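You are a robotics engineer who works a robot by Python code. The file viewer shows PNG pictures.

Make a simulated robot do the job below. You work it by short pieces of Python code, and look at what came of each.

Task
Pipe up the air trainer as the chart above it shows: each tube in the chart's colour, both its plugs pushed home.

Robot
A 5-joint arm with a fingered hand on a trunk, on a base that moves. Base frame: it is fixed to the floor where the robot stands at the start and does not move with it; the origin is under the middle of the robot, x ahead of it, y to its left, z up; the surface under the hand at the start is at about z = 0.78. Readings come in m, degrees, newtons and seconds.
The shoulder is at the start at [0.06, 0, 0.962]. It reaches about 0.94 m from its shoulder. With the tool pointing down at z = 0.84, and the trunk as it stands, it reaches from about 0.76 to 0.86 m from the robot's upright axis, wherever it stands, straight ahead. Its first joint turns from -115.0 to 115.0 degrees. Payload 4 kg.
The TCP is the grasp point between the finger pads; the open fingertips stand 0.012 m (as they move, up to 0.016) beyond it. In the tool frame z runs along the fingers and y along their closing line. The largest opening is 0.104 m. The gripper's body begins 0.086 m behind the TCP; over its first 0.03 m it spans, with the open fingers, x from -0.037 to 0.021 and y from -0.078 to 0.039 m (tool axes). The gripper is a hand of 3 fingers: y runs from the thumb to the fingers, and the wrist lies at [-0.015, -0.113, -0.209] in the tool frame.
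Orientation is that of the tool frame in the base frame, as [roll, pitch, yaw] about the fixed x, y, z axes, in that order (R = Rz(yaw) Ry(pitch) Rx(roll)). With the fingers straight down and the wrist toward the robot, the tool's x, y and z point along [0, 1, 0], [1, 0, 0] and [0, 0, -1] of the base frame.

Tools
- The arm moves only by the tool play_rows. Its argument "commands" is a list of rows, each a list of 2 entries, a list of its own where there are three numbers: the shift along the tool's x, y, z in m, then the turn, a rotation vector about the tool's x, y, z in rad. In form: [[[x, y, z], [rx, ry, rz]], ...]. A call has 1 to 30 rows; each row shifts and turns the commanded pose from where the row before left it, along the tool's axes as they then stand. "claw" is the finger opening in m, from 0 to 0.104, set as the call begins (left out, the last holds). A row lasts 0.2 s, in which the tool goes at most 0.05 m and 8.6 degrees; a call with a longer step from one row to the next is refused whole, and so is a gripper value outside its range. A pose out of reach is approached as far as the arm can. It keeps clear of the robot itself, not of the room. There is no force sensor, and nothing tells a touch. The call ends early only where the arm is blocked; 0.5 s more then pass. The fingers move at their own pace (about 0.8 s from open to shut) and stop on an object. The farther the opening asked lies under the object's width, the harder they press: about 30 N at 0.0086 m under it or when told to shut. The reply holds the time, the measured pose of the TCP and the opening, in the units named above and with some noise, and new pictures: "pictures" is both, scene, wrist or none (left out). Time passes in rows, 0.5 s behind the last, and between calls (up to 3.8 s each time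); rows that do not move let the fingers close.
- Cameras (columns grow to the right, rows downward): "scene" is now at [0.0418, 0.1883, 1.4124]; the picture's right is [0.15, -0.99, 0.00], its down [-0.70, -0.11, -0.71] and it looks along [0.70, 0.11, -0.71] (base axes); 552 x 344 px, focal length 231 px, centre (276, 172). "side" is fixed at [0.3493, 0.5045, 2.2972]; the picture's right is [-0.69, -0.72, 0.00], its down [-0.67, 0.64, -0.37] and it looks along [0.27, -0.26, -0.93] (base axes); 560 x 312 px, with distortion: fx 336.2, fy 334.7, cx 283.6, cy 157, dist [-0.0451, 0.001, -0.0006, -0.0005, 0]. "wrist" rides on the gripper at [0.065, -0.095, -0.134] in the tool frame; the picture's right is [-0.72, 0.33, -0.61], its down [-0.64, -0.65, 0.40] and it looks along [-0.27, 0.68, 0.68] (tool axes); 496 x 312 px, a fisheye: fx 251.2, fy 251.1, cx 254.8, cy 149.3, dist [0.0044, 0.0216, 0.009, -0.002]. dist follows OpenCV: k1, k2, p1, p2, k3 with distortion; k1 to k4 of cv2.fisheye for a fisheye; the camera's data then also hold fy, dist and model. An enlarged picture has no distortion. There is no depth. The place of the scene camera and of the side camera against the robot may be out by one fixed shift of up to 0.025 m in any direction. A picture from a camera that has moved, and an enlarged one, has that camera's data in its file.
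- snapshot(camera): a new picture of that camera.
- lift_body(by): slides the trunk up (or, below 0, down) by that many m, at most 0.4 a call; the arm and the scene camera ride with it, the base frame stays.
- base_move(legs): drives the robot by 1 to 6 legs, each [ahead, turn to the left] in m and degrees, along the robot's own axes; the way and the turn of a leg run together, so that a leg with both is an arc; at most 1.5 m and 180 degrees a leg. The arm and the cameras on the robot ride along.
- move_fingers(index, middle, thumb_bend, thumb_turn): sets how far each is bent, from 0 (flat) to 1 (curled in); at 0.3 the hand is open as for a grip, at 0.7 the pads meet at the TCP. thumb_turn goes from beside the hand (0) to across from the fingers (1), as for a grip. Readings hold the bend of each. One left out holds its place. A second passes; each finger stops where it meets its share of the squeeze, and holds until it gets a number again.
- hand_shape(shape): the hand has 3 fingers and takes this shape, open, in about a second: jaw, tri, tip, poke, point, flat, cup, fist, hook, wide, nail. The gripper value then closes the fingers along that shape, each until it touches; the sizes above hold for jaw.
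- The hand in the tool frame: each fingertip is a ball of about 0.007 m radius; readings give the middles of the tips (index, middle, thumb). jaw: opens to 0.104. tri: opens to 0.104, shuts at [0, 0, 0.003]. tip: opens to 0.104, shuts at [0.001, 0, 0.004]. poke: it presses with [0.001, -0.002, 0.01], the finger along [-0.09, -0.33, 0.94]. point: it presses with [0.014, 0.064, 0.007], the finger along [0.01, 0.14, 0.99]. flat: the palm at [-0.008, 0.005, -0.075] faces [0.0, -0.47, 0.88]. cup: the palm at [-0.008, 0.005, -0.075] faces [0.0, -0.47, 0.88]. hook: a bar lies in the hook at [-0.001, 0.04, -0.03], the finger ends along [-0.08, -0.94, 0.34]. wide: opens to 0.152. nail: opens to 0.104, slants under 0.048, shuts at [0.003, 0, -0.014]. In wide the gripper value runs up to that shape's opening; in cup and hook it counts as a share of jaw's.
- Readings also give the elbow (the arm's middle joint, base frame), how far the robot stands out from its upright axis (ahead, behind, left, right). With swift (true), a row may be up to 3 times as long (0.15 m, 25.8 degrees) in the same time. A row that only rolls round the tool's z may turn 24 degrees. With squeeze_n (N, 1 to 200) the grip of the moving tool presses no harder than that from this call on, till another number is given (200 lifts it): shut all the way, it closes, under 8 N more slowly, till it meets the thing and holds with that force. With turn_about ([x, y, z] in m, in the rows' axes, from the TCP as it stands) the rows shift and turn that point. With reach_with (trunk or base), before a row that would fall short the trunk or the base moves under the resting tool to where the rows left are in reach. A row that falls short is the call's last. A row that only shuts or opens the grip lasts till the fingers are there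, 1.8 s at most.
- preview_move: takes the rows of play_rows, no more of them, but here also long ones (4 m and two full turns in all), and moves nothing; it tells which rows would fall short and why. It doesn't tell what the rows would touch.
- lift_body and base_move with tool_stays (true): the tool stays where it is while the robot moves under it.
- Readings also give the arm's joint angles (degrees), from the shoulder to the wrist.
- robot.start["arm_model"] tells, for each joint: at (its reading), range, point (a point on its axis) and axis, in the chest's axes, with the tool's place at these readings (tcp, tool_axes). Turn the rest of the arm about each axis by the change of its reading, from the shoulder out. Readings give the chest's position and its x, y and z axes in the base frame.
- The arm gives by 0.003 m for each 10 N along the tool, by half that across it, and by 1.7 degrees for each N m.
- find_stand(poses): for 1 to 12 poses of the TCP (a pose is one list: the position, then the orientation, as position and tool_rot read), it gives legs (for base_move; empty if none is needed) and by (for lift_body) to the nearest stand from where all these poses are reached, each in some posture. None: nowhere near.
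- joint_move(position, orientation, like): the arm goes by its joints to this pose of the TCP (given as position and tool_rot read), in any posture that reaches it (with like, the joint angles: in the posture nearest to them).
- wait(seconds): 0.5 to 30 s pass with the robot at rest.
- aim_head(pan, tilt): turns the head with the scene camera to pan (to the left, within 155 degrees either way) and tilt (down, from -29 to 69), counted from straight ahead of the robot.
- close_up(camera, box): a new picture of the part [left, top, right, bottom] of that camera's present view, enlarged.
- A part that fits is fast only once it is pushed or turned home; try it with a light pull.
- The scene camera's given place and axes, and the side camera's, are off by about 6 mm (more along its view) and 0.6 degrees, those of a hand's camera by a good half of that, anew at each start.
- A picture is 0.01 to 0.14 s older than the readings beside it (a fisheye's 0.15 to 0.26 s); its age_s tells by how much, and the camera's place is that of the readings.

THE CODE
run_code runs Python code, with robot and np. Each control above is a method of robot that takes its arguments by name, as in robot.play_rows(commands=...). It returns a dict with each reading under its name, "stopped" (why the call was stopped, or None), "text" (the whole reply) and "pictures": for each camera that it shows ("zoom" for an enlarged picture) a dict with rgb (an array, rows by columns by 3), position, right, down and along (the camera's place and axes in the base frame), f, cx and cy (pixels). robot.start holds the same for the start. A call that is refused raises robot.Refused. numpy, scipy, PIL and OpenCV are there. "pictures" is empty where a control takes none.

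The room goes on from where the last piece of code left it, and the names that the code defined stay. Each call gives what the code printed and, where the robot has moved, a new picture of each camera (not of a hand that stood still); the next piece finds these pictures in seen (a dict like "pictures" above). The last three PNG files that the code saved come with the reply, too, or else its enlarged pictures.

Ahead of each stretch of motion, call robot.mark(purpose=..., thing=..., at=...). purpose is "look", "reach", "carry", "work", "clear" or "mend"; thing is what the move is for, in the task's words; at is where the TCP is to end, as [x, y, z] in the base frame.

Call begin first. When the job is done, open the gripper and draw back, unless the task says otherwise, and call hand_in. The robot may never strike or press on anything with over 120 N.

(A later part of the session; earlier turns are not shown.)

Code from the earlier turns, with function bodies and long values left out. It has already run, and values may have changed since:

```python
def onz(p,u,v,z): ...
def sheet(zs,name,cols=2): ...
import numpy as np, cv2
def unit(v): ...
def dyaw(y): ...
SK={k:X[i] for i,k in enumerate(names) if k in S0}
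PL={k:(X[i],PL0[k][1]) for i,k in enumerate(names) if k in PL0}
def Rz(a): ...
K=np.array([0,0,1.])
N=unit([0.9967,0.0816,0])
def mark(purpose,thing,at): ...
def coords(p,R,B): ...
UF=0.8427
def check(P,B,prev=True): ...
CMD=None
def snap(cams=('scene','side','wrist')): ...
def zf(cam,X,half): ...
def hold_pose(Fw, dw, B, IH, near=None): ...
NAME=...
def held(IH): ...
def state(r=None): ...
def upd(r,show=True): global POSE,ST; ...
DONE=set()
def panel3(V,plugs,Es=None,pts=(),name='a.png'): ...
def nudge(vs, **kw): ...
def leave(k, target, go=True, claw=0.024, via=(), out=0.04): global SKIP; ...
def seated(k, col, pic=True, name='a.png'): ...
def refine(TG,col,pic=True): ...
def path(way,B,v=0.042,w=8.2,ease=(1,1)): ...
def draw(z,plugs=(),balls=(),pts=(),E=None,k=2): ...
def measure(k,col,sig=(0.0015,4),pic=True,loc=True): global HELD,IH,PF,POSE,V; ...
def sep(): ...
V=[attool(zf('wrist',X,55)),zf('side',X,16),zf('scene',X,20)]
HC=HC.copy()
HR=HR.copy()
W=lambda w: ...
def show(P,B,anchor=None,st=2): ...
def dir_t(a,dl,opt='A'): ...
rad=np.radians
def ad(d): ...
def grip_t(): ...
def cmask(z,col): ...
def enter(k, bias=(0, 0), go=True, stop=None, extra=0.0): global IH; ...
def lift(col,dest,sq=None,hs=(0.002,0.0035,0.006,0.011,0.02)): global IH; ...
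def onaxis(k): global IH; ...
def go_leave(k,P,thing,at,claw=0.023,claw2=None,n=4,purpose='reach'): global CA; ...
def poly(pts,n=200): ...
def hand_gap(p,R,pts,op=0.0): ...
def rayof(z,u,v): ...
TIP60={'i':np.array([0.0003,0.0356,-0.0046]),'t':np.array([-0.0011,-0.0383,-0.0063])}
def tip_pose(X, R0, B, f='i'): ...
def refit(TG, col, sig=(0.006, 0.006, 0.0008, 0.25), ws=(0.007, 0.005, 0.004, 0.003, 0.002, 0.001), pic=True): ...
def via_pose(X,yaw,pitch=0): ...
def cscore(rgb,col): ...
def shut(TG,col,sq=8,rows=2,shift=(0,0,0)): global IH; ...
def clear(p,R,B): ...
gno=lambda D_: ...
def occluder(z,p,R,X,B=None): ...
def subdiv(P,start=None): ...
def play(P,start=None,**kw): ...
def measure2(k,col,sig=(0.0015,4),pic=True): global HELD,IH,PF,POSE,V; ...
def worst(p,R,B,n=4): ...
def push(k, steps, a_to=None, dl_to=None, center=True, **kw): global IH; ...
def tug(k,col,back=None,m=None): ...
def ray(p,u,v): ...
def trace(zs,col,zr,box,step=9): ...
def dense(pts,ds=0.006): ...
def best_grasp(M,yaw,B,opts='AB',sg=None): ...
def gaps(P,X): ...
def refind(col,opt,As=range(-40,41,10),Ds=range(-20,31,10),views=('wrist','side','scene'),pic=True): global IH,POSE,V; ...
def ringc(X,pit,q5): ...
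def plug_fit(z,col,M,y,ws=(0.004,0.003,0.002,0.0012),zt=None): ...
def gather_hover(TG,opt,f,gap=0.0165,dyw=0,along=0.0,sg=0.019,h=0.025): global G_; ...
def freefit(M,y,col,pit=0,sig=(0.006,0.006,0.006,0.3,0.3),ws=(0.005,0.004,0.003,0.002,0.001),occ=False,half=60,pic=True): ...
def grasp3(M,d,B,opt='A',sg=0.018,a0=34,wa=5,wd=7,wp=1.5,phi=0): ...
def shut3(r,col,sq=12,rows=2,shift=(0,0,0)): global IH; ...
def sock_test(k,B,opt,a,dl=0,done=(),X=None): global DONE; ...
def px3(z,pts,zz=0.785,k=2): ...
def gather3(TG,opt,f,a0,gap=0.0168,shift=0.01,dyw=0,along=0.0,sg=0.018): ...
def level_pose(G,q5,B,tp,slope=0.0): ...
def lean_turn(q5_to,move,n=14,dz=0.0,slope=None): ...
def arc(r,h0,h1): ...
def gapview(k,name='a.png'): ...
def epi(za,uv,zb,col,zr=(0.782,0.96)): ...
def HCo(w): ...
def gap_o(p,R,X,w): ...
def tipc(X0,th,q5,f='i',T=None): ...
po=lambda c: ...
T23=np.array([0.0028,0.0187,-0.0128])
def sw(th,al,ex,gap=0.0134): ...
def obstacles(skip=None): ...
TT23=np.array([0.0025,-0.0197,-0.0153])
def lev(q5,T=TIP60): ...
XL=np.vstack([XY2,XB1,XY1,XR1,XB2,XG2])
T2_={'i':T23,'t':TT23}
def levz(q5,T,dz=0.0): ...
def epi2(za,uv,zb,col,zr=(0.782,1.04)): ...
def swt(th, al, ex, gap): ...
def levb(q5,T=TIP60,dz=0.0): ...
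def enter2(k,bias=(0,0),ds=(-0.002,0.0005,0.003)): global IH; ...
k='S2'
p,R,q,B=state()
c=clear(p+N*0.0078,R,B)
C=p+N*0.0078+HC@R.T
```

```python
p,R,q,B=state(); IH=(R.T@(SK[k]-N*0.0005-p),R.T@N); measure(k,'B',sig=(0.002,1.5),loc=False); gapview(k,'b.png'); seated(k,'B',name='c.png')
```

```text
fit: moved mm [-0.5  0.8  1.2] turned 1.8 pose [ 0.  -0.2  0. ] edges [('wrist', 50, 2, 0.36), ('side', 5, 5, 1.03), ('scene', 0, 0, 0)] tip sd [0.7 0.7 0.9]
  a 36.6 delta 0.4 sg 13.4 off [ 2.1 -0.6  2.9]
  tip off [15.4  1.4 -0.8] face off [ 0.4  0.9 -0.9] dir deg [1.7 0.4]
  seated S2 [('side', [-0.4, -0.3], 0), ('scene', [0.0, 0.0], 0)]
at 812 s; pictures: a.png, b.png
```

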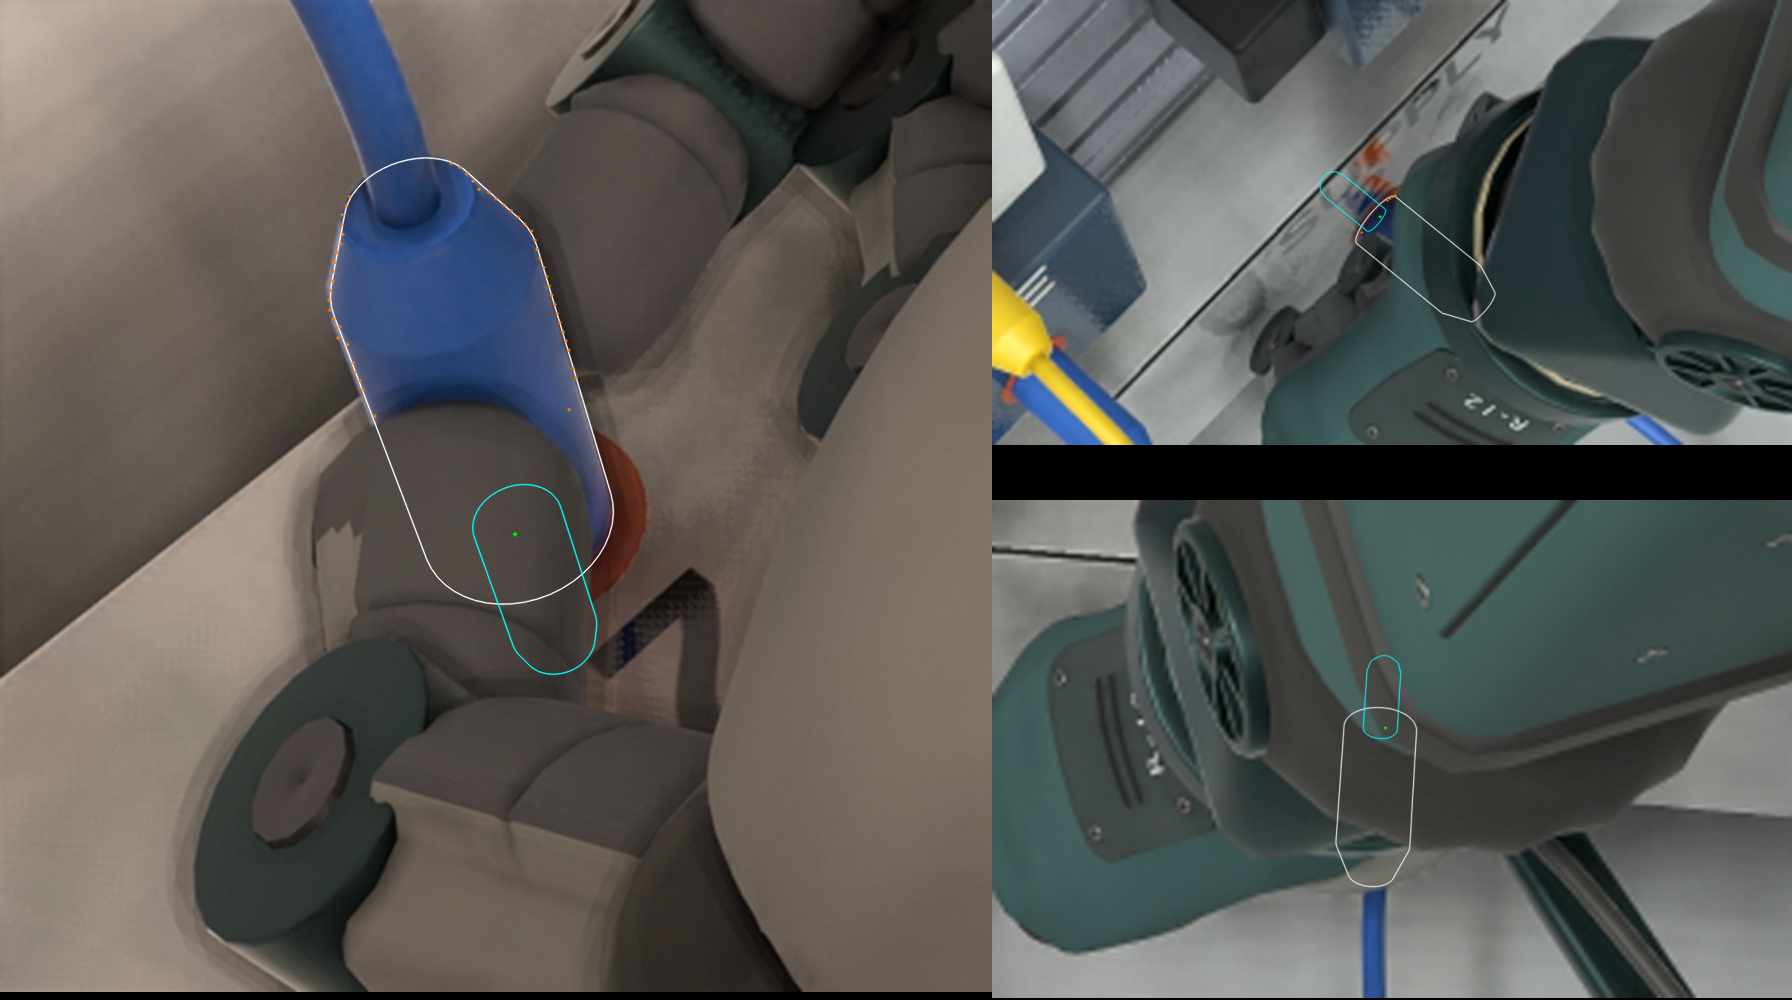

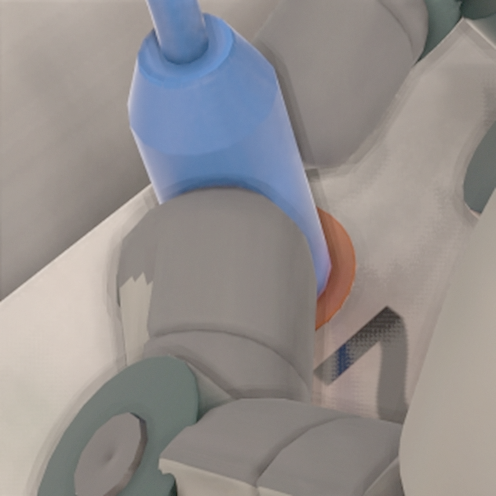

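```python
tug(k,'B',back=11,m=measure); panel3(V,[held(IH)],[[]]*3,[SK[k]]) if False else None; gapview(k,'b.png'); seated(k,'B',name='a.png')
```

```text
t 813.1 p [0.8197 0.2805 0.832 ] q [-29.  55. 100.  -7. -86.] sep 21.6 give mm [3.8 0.3 0.1]
  localize [] shift mm [0. 0. 0.] deg [0. 0. 0.] res []
  fit: moved mm [-1.1 -0.5  0.6] turned 1.1 pose [ 0.1 -0.3  0.1] edges [('wrist', 46, 0, 0.34), ('side', 15, 9, 2.18), ('scene', 0, 0, 0)] tip sd [0.5 0.3 0.9]
  a 37.0 delta 1.4 sg 13.5 off [ 2.1 -0.7  2.8]
  tip off [13.4  0.5 -1. ] face off [-1.6 -0.  -1. ] dir deg [ 2.2 -0.1]
  CAME OUT?
  seated S2 [('side', [-0.6, -0.5], 13), ('scene', [0.0, 0.0], 0)]
at 813 s; pictures: scene, wrist, side, b.png
```

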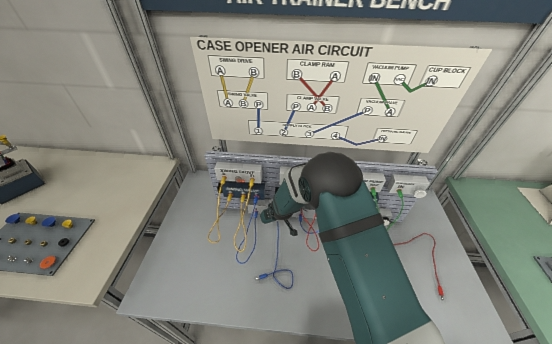

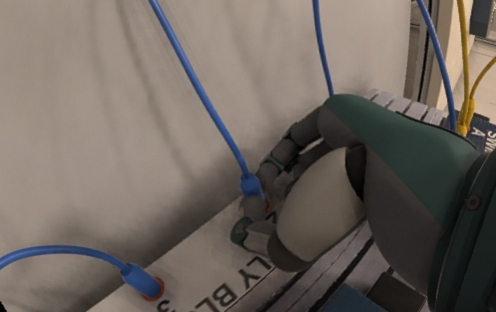

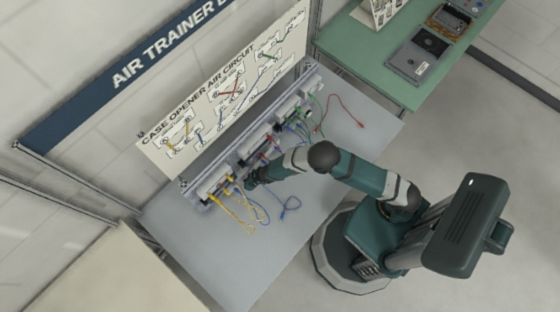

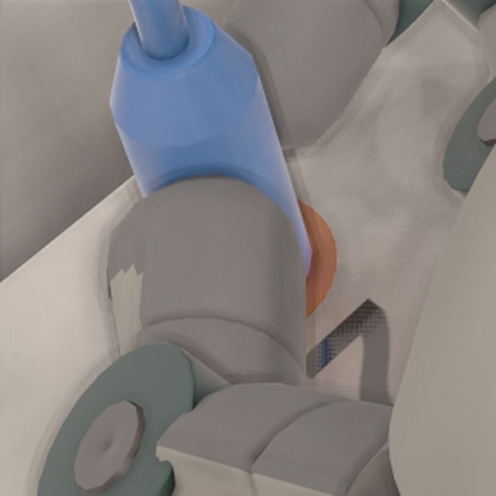

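```python
snap(('side',)); z=zf('side',SK[k]-N*0.003,9); a=(255*(z['rgb']/255.)**0.6).astype(np.uint8); z2=dict(z); z2['rgb']=a
sheet([draw(z2,k=2)],'a.png',1); sheet([draw(z2,plugs=[(SK[k],N)],k=2)],'b.png',1)
p,R,q,B=state(); IH=(R.T@(SK[k]-p),R.T@N); measure(k,'B',sig=(0.002,1.5),loc=False,pic=False)
```

```text
fit: moved mm [ 1.9 -0.1  0.2] turned 0.9 pose [ 0.1 -0.4  0.1] edges [('wrist', 46, 0, 0.64), ('side', 16, 9, 1.79), ('scene', 0, 0, 0)] tip sd [0.4 0.4 0.9]
  a 37.5 delta 0.3 sg 13.8 off [ 2.2 -0.7  2.9]
  tip off [13.7 -0.3 -1.1] face off [-1.3 -0.5 -1.1] dir deg [ 0.9 -0.1]
at 813 s; pictures: a.png, b.png
```

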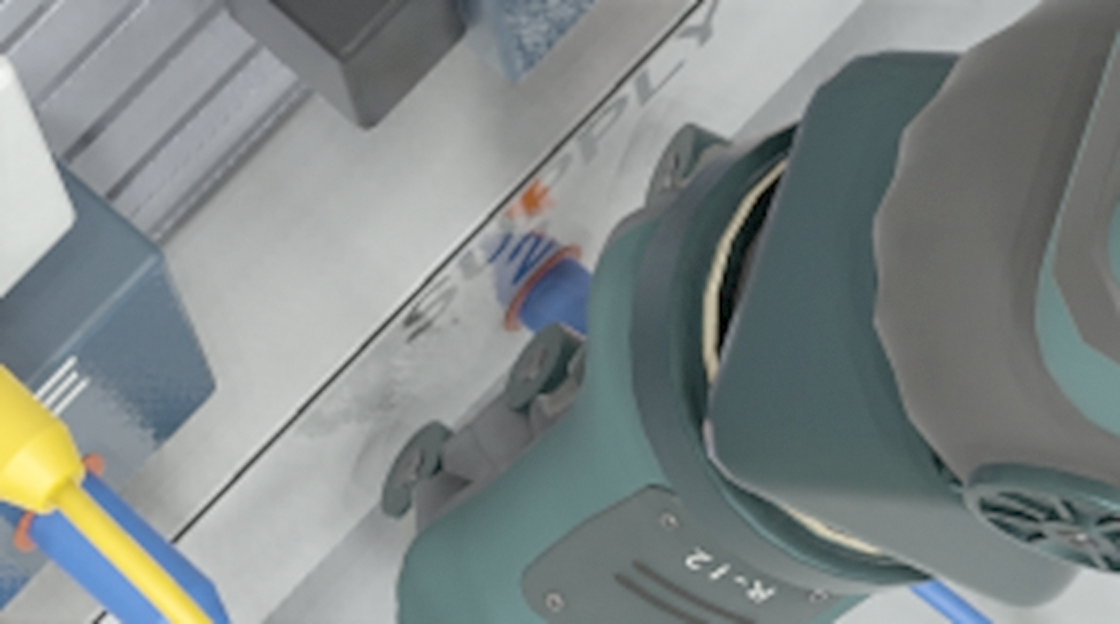

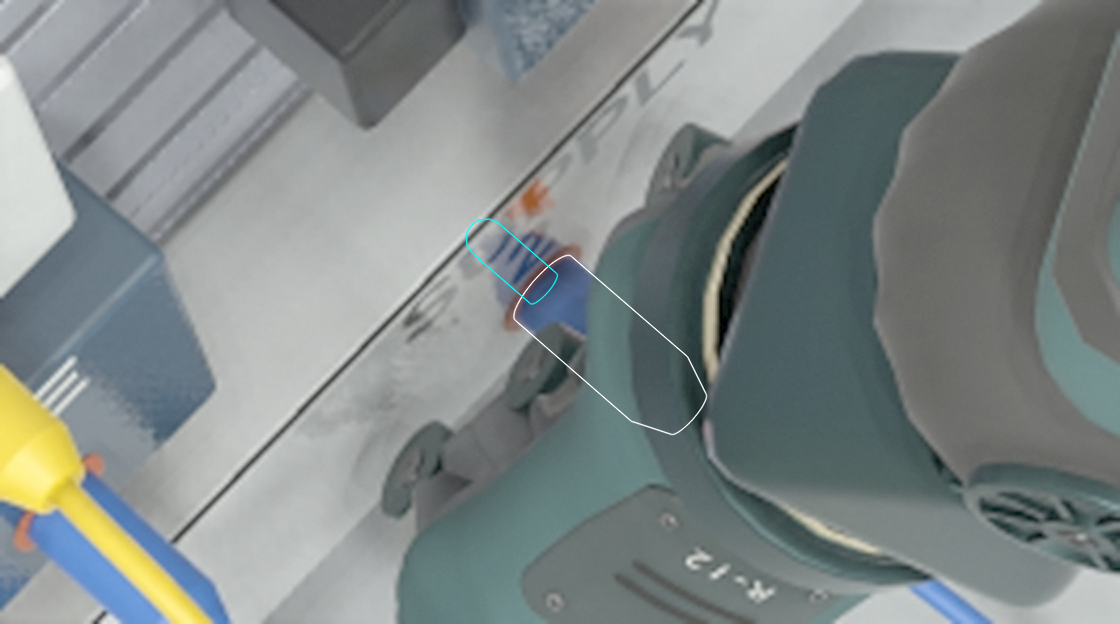

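```python
DONE.add('S2'); snap(); X=np.array([0.58,0.27,0.788])
zs=zf('scene',X,45); zd=zf('side',X,32); sheet([draw(zs,k=2)],'a.png',1); sheet([draw(zd,k=2)],'b.png',1)
```

```text
at 813 s; pictures: a.png, b.png
```

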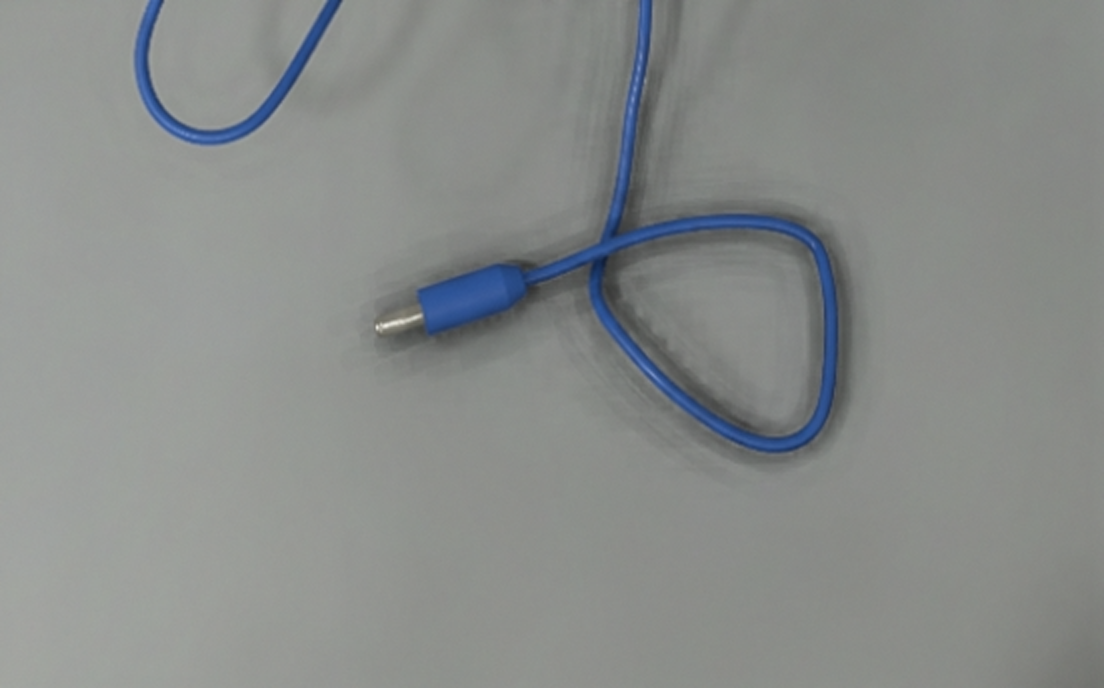

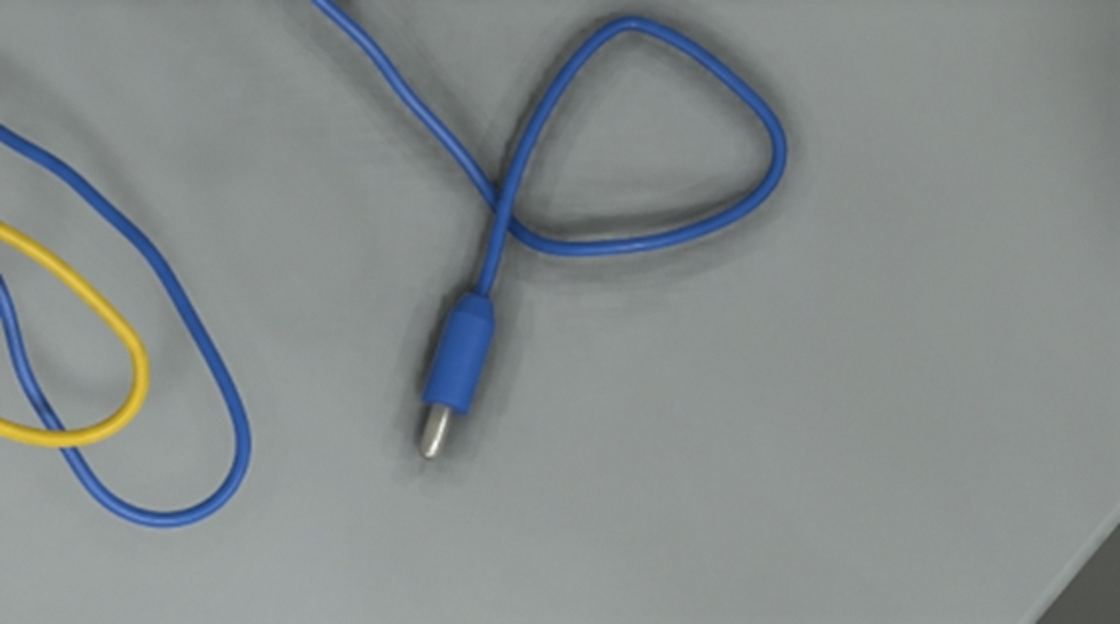

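```python
M0=onz(zs,475/2,297/2,0.788); fs=[plug_fit(zf('scene',M0,14),'B',M0,rad(118)),plug_fit(zf('side',M0,12),'B',M0,rad(118))]
for f in fs: print(f[0].round(4),np.degrees(f[1]).round(1))
TG=((fs[0][0]+fs[1][0])/2,(fs[0][1]+fs[1][1])/2); PL['B3b']=TG
p,R,q,B=state(); o=TG[0]-[0.285,0.013,0]; print('psi',np.degrees(np.arctan2(o[1],o[0])),np.hypot(*o[:2]))
for opt in 'AB':
    g_=best_grasp(*TG,B,opt); print(opt,round(g_[0],1),g_[2].round(1),np.degrees(g_[5]).round(0))
for a0 in (34,28,22,15):
    g_=grasp3(TG[0],dyaw(TG[1]),B,'B',0.018,a0); print(a0,round(g_[0],1),g_[2].round(1),np.degrees(g_[5]).round(0),np.round(clear(g_[3],g_[4],B)[:2],3))
print(T23,TT23,T2_)
```

```text
[0.5886 0.2952 0.788 ] 118.3
[0.5886 0.2955 0.788 ] 118.3
psi 42.92292274524744 0.4146546855966564
A 42.2 [22.9  2.9 40.3] [-41.  71.  78.  76. 147.]
B 14.2 [ 33.5  -2.3 -25.2] [-37.  66. 133. -70.  46.]
34 10.8 [ 24.8  -0.5 -18.9] [-37.  62. 133. -59.  37.] [0.001 0.122]
28 6.7 [ 20.2  -0.3 -14.3] [-37.  60. 133. -54.  31.] [0.001 0.122]
22 3.3 [16.1 -0.2 -9.8] [-37.  59. 132. -51.  26.] [0.002 0.124]
15 0.8 [11.9 -0.1 -4.7] [-38.  58. 132. -48.  19.] [0.002 0.126]
[ 0.0028  0.0187 -0.0128] [ 0.0025 -0.0197 -0.0153] {'i': array([ 0.0028,  0.0187, -0.0128]), 't': array([ 0.0025, -0.0197, -0.0153])}
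at 813 s; pictures: 4420_zoom.png, 4421_zoom.png
```

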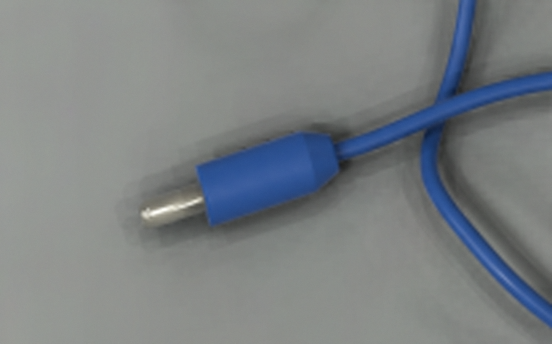

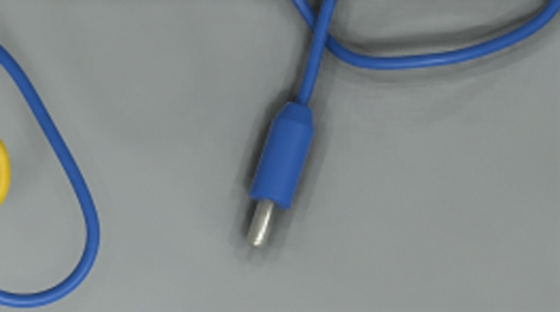

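```python
for uv in [(644,5),(632,120),(615,220),(603,250),(597,300),(680,400),(780,445),(828,380),(820,245),(730,220),(610,245),(530,278)]:
    print(uv,onz(zs,uv[0]/2,uv[1]/2,0.785).round(3),epi2(zs,uv,zd,'B',zr=(0.778,0.85)))
M,y=TG; piv=M-dyaw(y)*0.036; print(piv,TIP60)
for q5 in (40,44,48,52,56):
    th=lev(q5,TT23 if isinstance(TT23,dict) else T2_); c=tipc(M,th,q5,'t'); p_,R_=po(c); dd=np.cross(R_[:,1],K)*-1
    print(q5,round(th,1),'head %.0f'%np.degrees(np.arctan2(dd[1],dd[0])),'a %.0f'%np.degrees(np.arcsin(R_[:,2]@unit(dd))),'open tips dz',((R_@(TIP60['i']-TIP60['t']))[2]*1000).round(1),np.degrees(clear(p_,R_,B)[2]).round(0))
```

```text
(644, 5) [0.685 0.262 0.785] [[0.675, 0.26, 0.807], [0.671, 0.26, 0.814]]
(632, 120) [0.649 0.259 0.785] [[0.647, 0.259, 0.788], [0.647, 0.259, 0.79], [0.644, 0.259, 0.796]]
(615, 220) [0.619 0.259 0.785] [[0.618, 0.259, 0.786], [0.609, 0.258, 0.81]]
(603, 250) [0.609 0.261 0.785] [[0.609, 0.261, 0.787]]
(597, 300) [0.595 0.26  0.785] [[0.593, 0.26, 0.79], [0.573, 0.257, 0.843]]
(680, 400) [0.572 0.232 0.785] [[0.571, 0.232, 0.789]]
(780, 445) [0.565 0.203 0.785] [[0.565, 0.203, 0.785]]
(828, 380) [0.585 0.192 0.785] [[0.585, 0.192, 0.785]]
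(820, 245) [0.622 0.199 0.785] [[0.621, 0.199, 0.788]]
(730, 220) [0.624 0.226 0.785] [[0.622, 0.226, 0.791]]
(610, 245) [0.611 0.259 0.785] [[0.613, 0.26, 0.78], [0.61, 0.259, 0.788]]
(530, 278) [0.598 0.28  0.785] [[0.596, 0.28, 0.789]]
[0.6057 0.2637 0.788 ] {'i': array([ 0.0003,  0.0356, -0.0046]), 't': array([-0.0011, -0.0383, -0.0063])}
40 128.5 head 95 a 30 open tips dz 6.9 [-35.  63. 131. -65.  40.]
44 126.7 head 92 a 34 open tips dz 6.9 [-34.  65. 131. -69.  44.]
48 124.6 head 89 a 38 open tips dz 6.8 [-34.  67. 131. -73.  48.]
52 122.2 head 86 a 42 open tips dz 6.7 [-34.  69. 130. -77.  52.]
56 119.6 head 83 a 46 open tips dz 6.6 [-33.  71. 130. -82.  56.]
at 813 s; pictures: none, as the robot has not moved
```

```python
XB3=dense([SK['S2']-N*0.03,(0.76,0.275,0.836),(0.715,0.266,0.822),(0.675,0.26,0.807),(0.645,0.259,0.792),(0.618,0.259,0.786),(0.593,0.26,0.788),(0.571,0.232,0.788),(0.565,0.203,0.785),(0.585,0.192,0.785),(0.621,0.199,0.788),(0.622,0.226,0.791),(0.61,0.259,0.789)])
cg,P2=gather3(TG,'B','t',36,gap=0.0168,shift=0.0,dyw=-27,along=0.012)
print(cg[:3].round(4),np.degrees(cg[3:]).round(1),gap_o(*po(cg),XB3,0.06),gap_o(*P2[-1],XB3,0.023),gap_o(*po(cg),XL,0.06))
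tgt=cg+[0,0,0.028,0,0]
via=[W([0.72,0.275,0.885,138,-60]),W([0.65,0.285,0.885,131,0])]
P=leave('S2',tgt,go=False,via=via); print(gaps(P,XL)); print(gaps(P,XB3)); show(P,B)
```

```text
grasp B [36.  -0.  -0.1] tips [0.6435 0.2981 0.7908] [0.5696 0.2953 0.79  ]
[0.6079 0.3002 0.7861] [130.3  47.9] (8, 9) (8, 9) (59, 3)
rows 21 min table 0.039 panel 0.004 far 0.000 qmin [-36.  39. 100. -64. -86.] qmax [-29.  58. 139.  -7.  48.]
every row is in reach
[20, 14, 6, 15, 16, 22, 28, 32, 34, 37, 41, 45, 50, 55, 56, 54, 48, 43, 41, 44, 47]
[13, 12, 31, 43, 51, 58, 64, 70, 73, 75, 78, 81, 85, 88, 90, 86, 76, 62, 46, 35, 30]
[0.82  0.28  0.832] [-29.  55. 100.  -7. -86.] [0.039 0.004] head 6 pitch -0 
[0.776 0.289 0.862] [-32.  48. 110. -10. -85.] [0.069 0.029] head 8 pitch 0 
[0.738 0.279 0.881] [-32.  42. 121. -22. -71.] [0.094 0.052] head -4 pitch 1 
[0.713 0.275 0.885] [-33.  40. 127. -30. -55.] [0.105 0.061] head -15 pitch -3 
[0.691 0.277 0.885] [-33.  39. 131. -36. -40.] [0.11  0.068] head -24 pitch -10 
[0.674 0.28  0.885] [-33.  39. 134. -41. -24.] [0.107 0.075] head -33 pitch -20 
[0.658 0.283 0.885] [-33.  39. 137. -45.  -9.] [0.105 0.082] head -41 pitch -30 
[0.643 0.287 0.883] [-34.  40. 139. -48.   7.] [0.103 0.093] head -50 pitch -42 
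[0.628 0.291 0.864] [-34.  45. 139. -54.  23.] [0.085 0.107] head -59 pitch -54 
[0.615 0.297 0.833] [-35.  53. 138. -61.  39.] [0.056 0.103] head -73 pitch -66 
[0.608 0.3   0.814] [-36.  58. 136. -64.  48.] [0.039 0.104] head -85 pitch -72 
[0.608 0.3   0.814] [-36.  58. 136. -64.  48.] [0.039 0.104] head -85 pitch -72
at 813 s; pictures: scene, wrist, side
```

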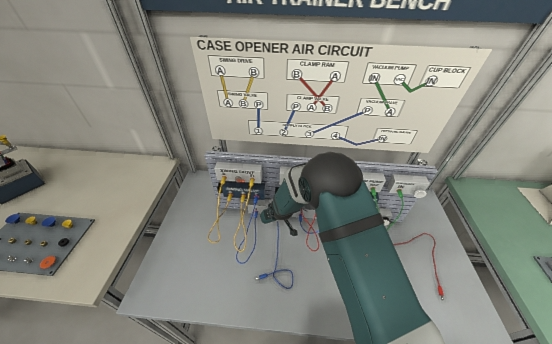

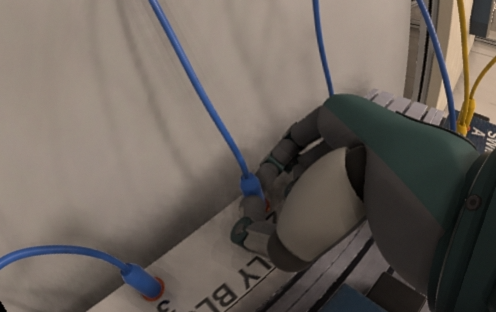

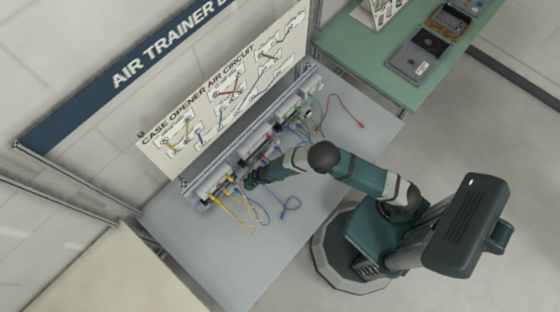

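```python
g=[gap_o(p_,R_,XL,0.06)[0] for p_,R_ in P]; print(g)
if min(g[7:])>15:
    go_leave('S2',P,'blue tube plug for clamp valve P',cg[:3],claw2=0.06,n=7)
    upd(robot.wait(seconds=0.5),show=False); seated('S2','B',pic=False); TG=refine(TG,'B'); print(TG)
```

```text
[15, 8, 6, 11, 11, 16, 22, 28, 30, 34, 38, 43, 48, 51, 52, 47, 40, 36, 38, 43, 46]
  t 818.7 p [0.6076 0.3001 0.8143] q [-36.  58. 136. -64.  48.] sep 74.8 give mm [-0.3 -0.1  0.2]
  seated S2 [('side', [-0.5, -0.4], 67), ('scene', [-0.1, -0.6], 26)]
  refine mm [-0.6  0.8 -0.4] deg 0.2 edges 49 res 0.51
(array([0.588 , 0.2962, 0.7876]), np.float64(2.06824566572635))
at 819 s; pictures: scene, wrist, side, a.png
```

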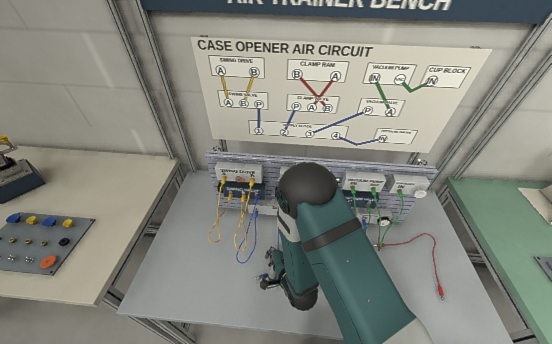

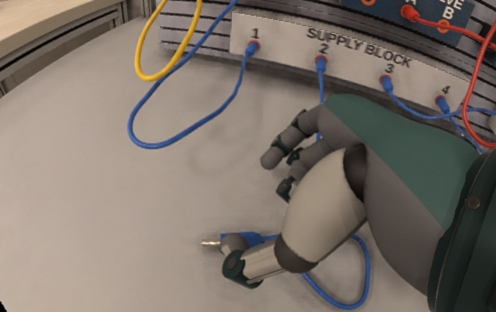

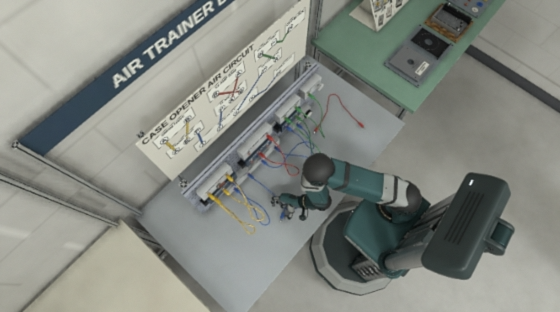

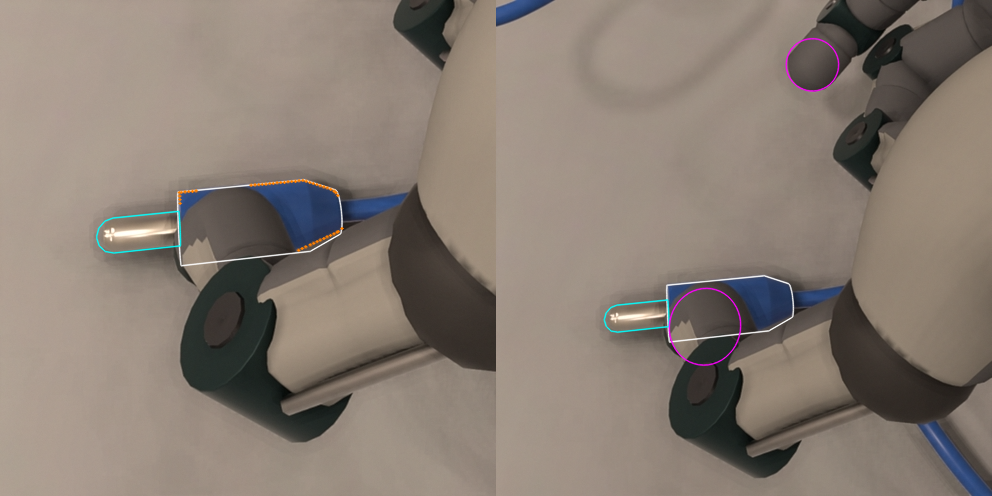

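```python
k='CVP'; p,R,q,B=state(); cg,P2=gather3(TG,'B','t',36,gap=0.0175,shift=0.0,dyw=-27,along=0.012)
P=path([coords(*CMD,B),cg],B,v=0.016); print([round(float((x[0]+x[1]@TIP60['t'])[2]),4) for x in P],[np.round(x[0]+x[1]@T2_['t'],4) for x in P2],np.round(P2[-1][0]+P2[-1][1]@T2_['i'],4))
if check(P+P2,B):
    mark('reach','blue tube plug for clamp valve P',P2[-1][0]); play(P,start=CMD); play(P2,start=CMD,claw=0.023,squeeze_n=12)
    upd(robot.wait(seconds=0.5),show=False); snap(); M,y=TG; piv=M-dyaw(y)*0.04
    Mx=piv+Rz(rad(-21))@(M-piv); r=freefit(Mx,y-rad(21),'B',0,occ=True)
```

```text
grasp B [35.9 -0.  -0.2] tips [0.6422 0.2986 0.7904] [0.5684 0.2957 0.7896]
[0.8126, 0.8021, 0.7937, 0.7896] [array([0.5869, 0.2971, 0.7943]), array([0.5869, 0.2986, 0.7921])] [0.6253 0.301  0.791 ]
rows 6 min table 0.004 panel 0.104 far 0.000 qmin [-36.  59. 131. -66.  48.] qmax [-35.  65. 135. -64.  48.]
every row is in reach
  t 820.4 p [0.6064 0.3003 0.7854] q [-36.  64. 132. -66.  48.] sep 73.1 give mm [-0.3 -0.2 -0.3]
  t 821.3 p [0.6073 0.3049 0.7774] q [-36.  65. 131. -66.  48.] sep 43.0 give mm [ 0.5 -0.7 -1.1]
  free [0.6019 0.2995 0.7855] yaw 112.9 pitch 2.5 edges 74 res 0.33 tips [[-9.6, -21.5, 5.0], [3.7, 14.4, 4.8]]
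at 822 s; pictures: scene, wrist, side, a.png
```

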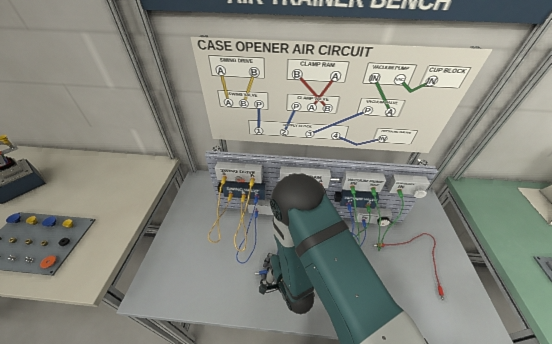

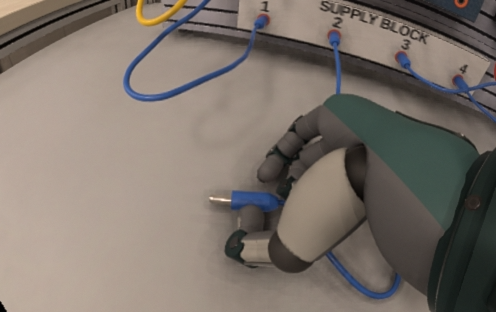

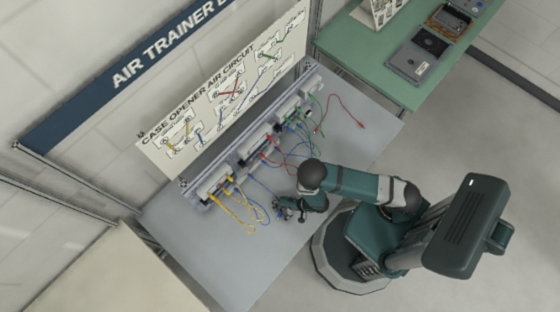

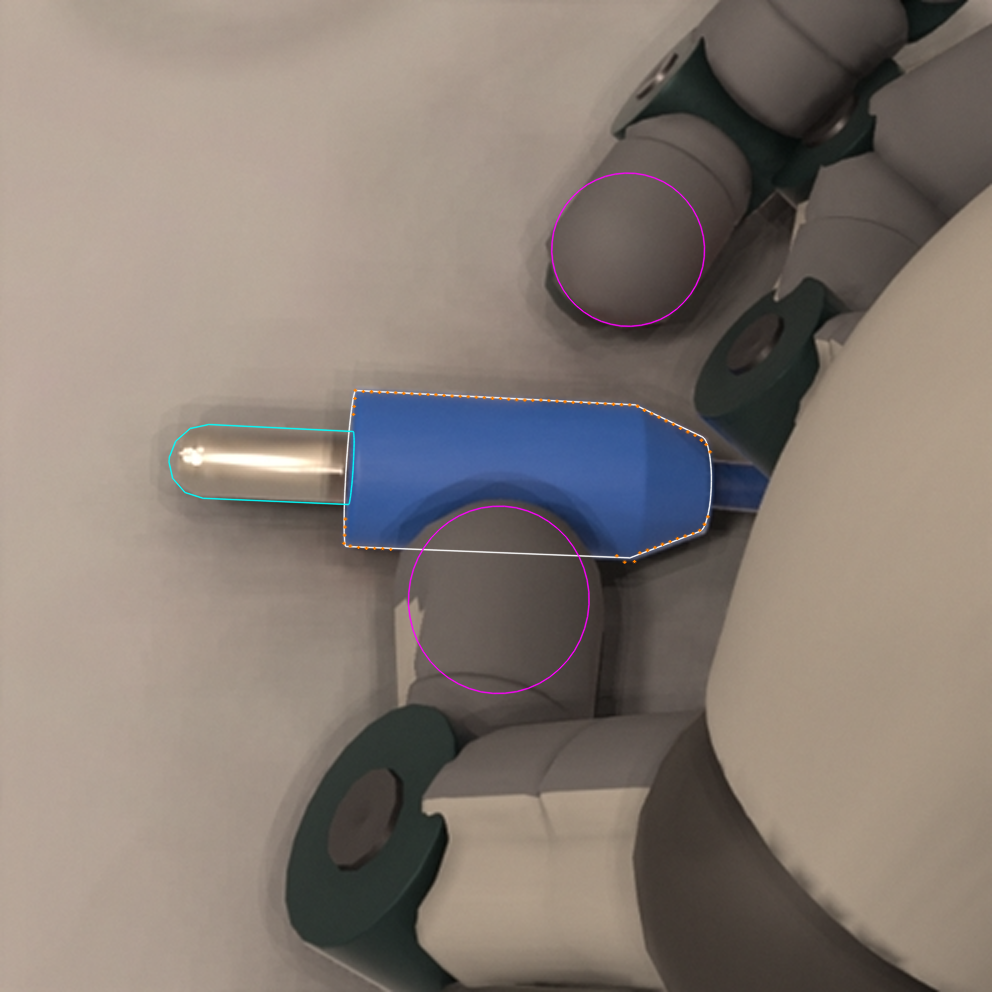

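```python
r=freefit(np.array([0.6006,0.2995,0.7876]),rad(112.9),'B',0,sig=(0.004,0.004,0.0004,0.3,0.05),occ=True,pic=False)
p,R,q,B=state(); print(ad(R.T@dyaw(r[1])))
for a0 in (36,40,44):
    g_=grasp3(r[0]-K*0.0003,dyaw(r[1]),B,'B',0.0172,a0); print(a0,g_[2].round(1),np.degrees(g_[5]).round(0),((g_[3]-p)*1000).round(1),gap_o(g_[3],g_[4],XB3+[0.008,0,0],0.023))
```

```text
free [0.6004 0.2992 0.7876] yaw 110.4 pitch -0.1 edges 74 res 0.38 tips [[-9.0, -23.5, 2.4], [2.7, 13.0, 2.8]]
(np.float64(33.94817865222717), np.float64(-19.160427904149373), 'B')
36 [ 29.4  -0.4 -15.6] [-36.  63. 132. -61.  43.] [-6.3 -3.6 -3.5] (9, 9)
40 [ 33.   -0.4 -18.4] [-36.  65. 132. -65.  47.] [-6.1 -2.7 -3.2] (6, 9)
44 [ 36.9  -0.5 -21.2] [-36.  67. 132. -69.  51.] [-5.8 -1.8 -2.8] (4, 9)
at 822 s; pictures: 4450_zoom.png
```

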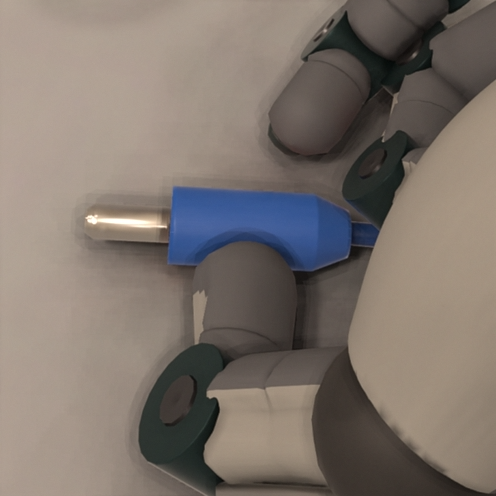

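```python
shut3(r,'B',sq=12,shift=(0.8,0,-2.3),rows=3)
```

```text
t 823.1 p [0.6067 0.3053 0.7754] q [-36.  66. 131. -66.  48.] sep 23.7 give mm [ 0.1 -1.  -0.8]
  sep 23.7 [[0.0041, 0.009, -0.0143], [0.0035, -0.0147, -0.0145]]
  fit: moved mm [ 1.4 -0.4  0.3] turned 8.4 pose [ 0.4 -0.2  0.8] edges [('wrist', 73, 5, 0.33), ('side', 76, 9, 0.64), ('scene', 70, 6, 1.11)] tip sd [0.3 0.2 0.6]
  a 41.3 delta -3.9 sg 15.5 off [-1.  -0.   1.1]
at 823 s; pictures: scene, wrist, side, a.png
```

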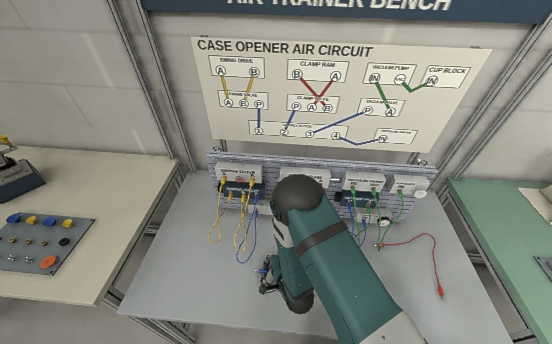

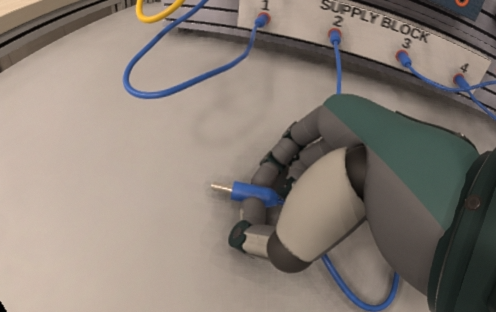

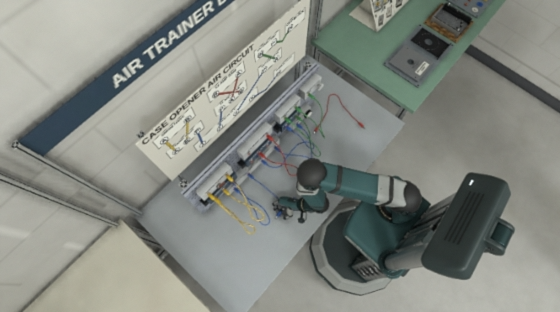

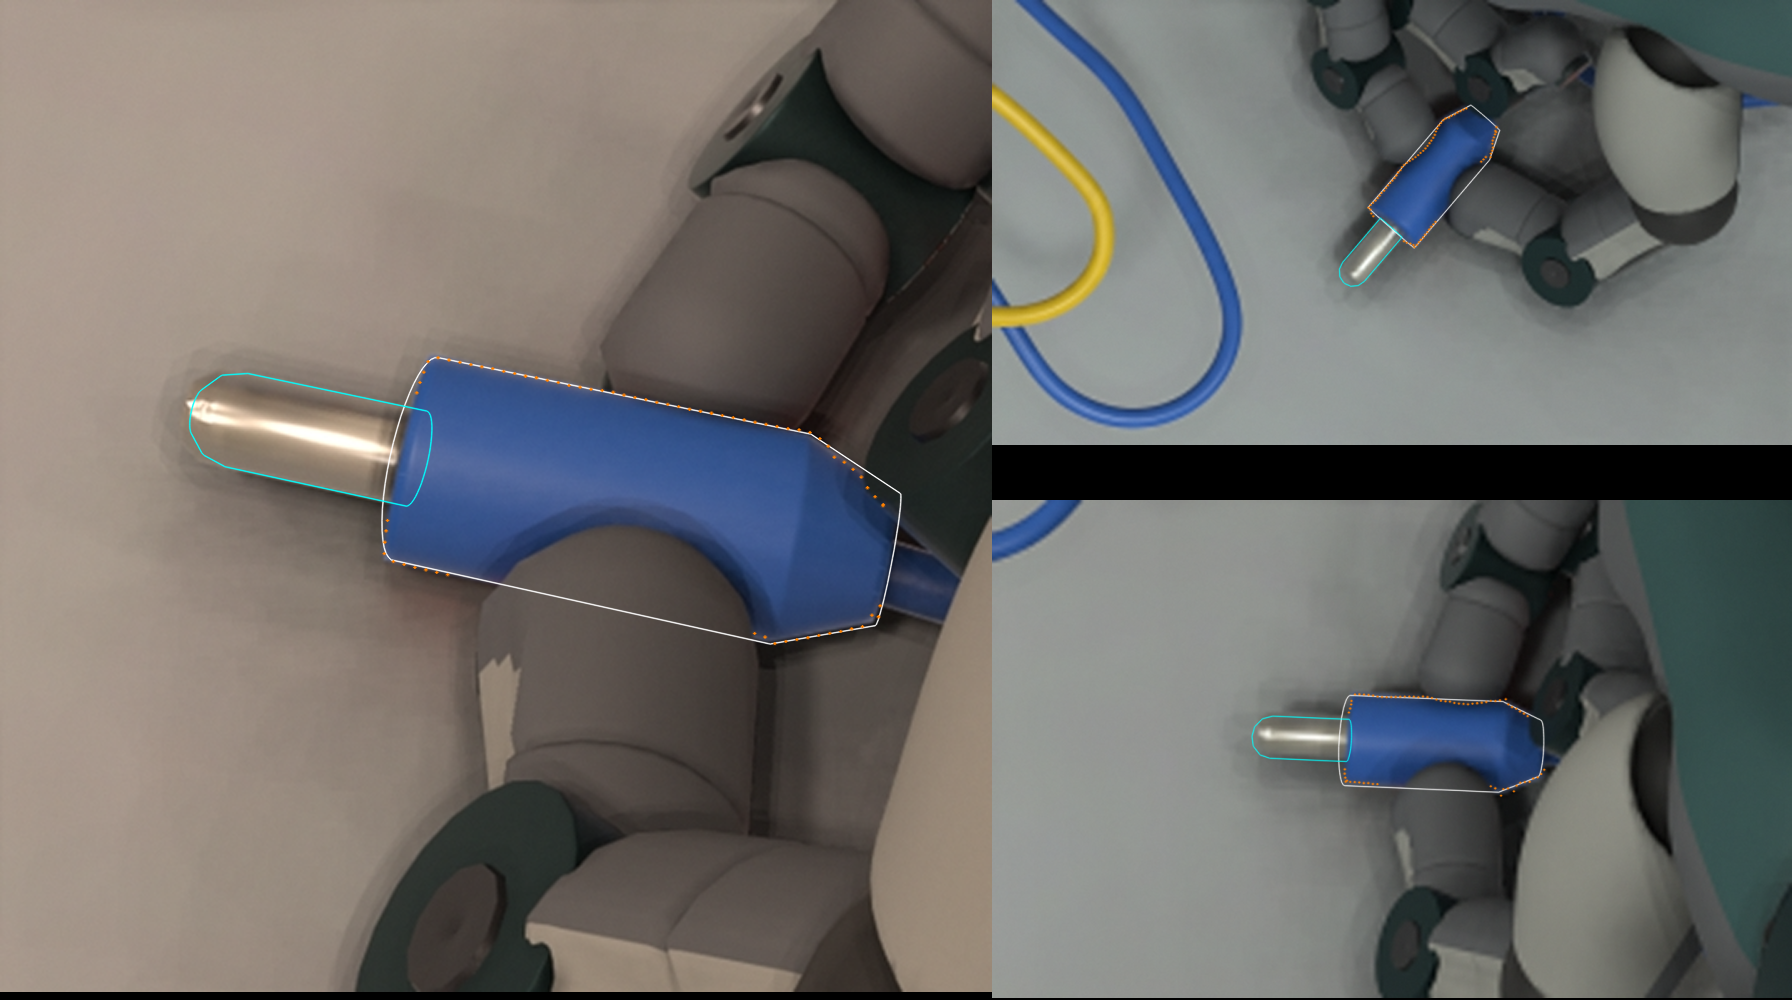

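```python
ok=lift('B',k,sq=16); print(ok,sep())
p,R,q,B=state(); g,sg=grip_t()
for a in (34,38,42):
    for dl in(-8,-4,0):
        n=dir_t(a,dl,'B'); pp=hold_pose(SK[k]-N*0.0145,N,B,(g,n)); SKIP=k; c=clear(*pp,B); SKIP=None
        C=pp[0]+HC@pp[1].T; oc,orr=obstacles(k); do=(np.linalg.norm(C[:,None]-oc[None],axis=2)-orr).min(1)-HR; du=UF-C@N-HR
        print(a,dl,'plugs %.1f (%d) panel %.1f (%d)'%(do.min()*1000,do.argmin(),du[2:].min()*1000,du[2:].argmin()+2),hand_gap(*pp,XL),np.degrees(c[2]).round(0))
```

```text
t 825.3 p [0.6059 0.3057 0.7949] q [-36.  62. 133. -65.  48.] sep 21.3 give mm [-0.7 -0.5 -1.3]
  fit: moved mm [-0.5  0.9  1.4] turned 6.1 pose [ 0.  -1.2  1.3] edges [('wrist', 75, 2, 0.51), ('side', 72, 15, 0.96), ('scene', 69, 13, 1.08)] tip sd [0.3 0.2 0.6]
  a 35.2 delta -3.6 sg 15.9 off [-1.6 -0.2  2.3]
True 21.302347288503206
34 -8 plugs 4.6 (10) panel -3.5 (16) (np.float64(0.00031201321506259955), 10) [-22.  40. 109.   8. 138.]
34 -4 plugs 2.6 (10) panel 3.6 (16) (np.float64(-0.0034955643516868737), 10) [-22.  40. 111.   4. 135.]
34 0 plugs 1.2 (10) panel 10.4 (2) (np.float64(-0.006712410746756795), 10) [-21.  40. 113.  -1. 132.]
38 -8 plugs 6.9 (4) panel 5.9 (5) (np.float64(0.0026046354353998352), 10) [-22.  40. 111.   3. 142.]
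38 -4 plugs 5.6 (10) panel 8.4 (5) (np.float64(-0.0005436151701057011), 10) [-22.  40. 113.  -2. 139.]
38 0 plugs 4.4 (10) panel 10.8 (2) (np.float64(-0.0029213592327036308), 10) [-22.  40. 115.  -6. 136.]
42 -8 plugs 4.4 (4) panel 6.2 (5) (np.float64(0.00116376191919728), 4) [-22.  40. 113.  -1. 146.]
42 -4 plugs 3.2 (4) panel 8.7 (5) (np.float64(-0.001078868938334119), 4) [-22.  40. 115.  -7. 143.]
42 0 plugs 2.5 (4) panel 11.2 (2) (np.float64(-0.0024795278541934404), 4) [-22.  41. 117. -12. 141.]
at 825 s; pictures: scene, wrist, side, a.png, b.png
```

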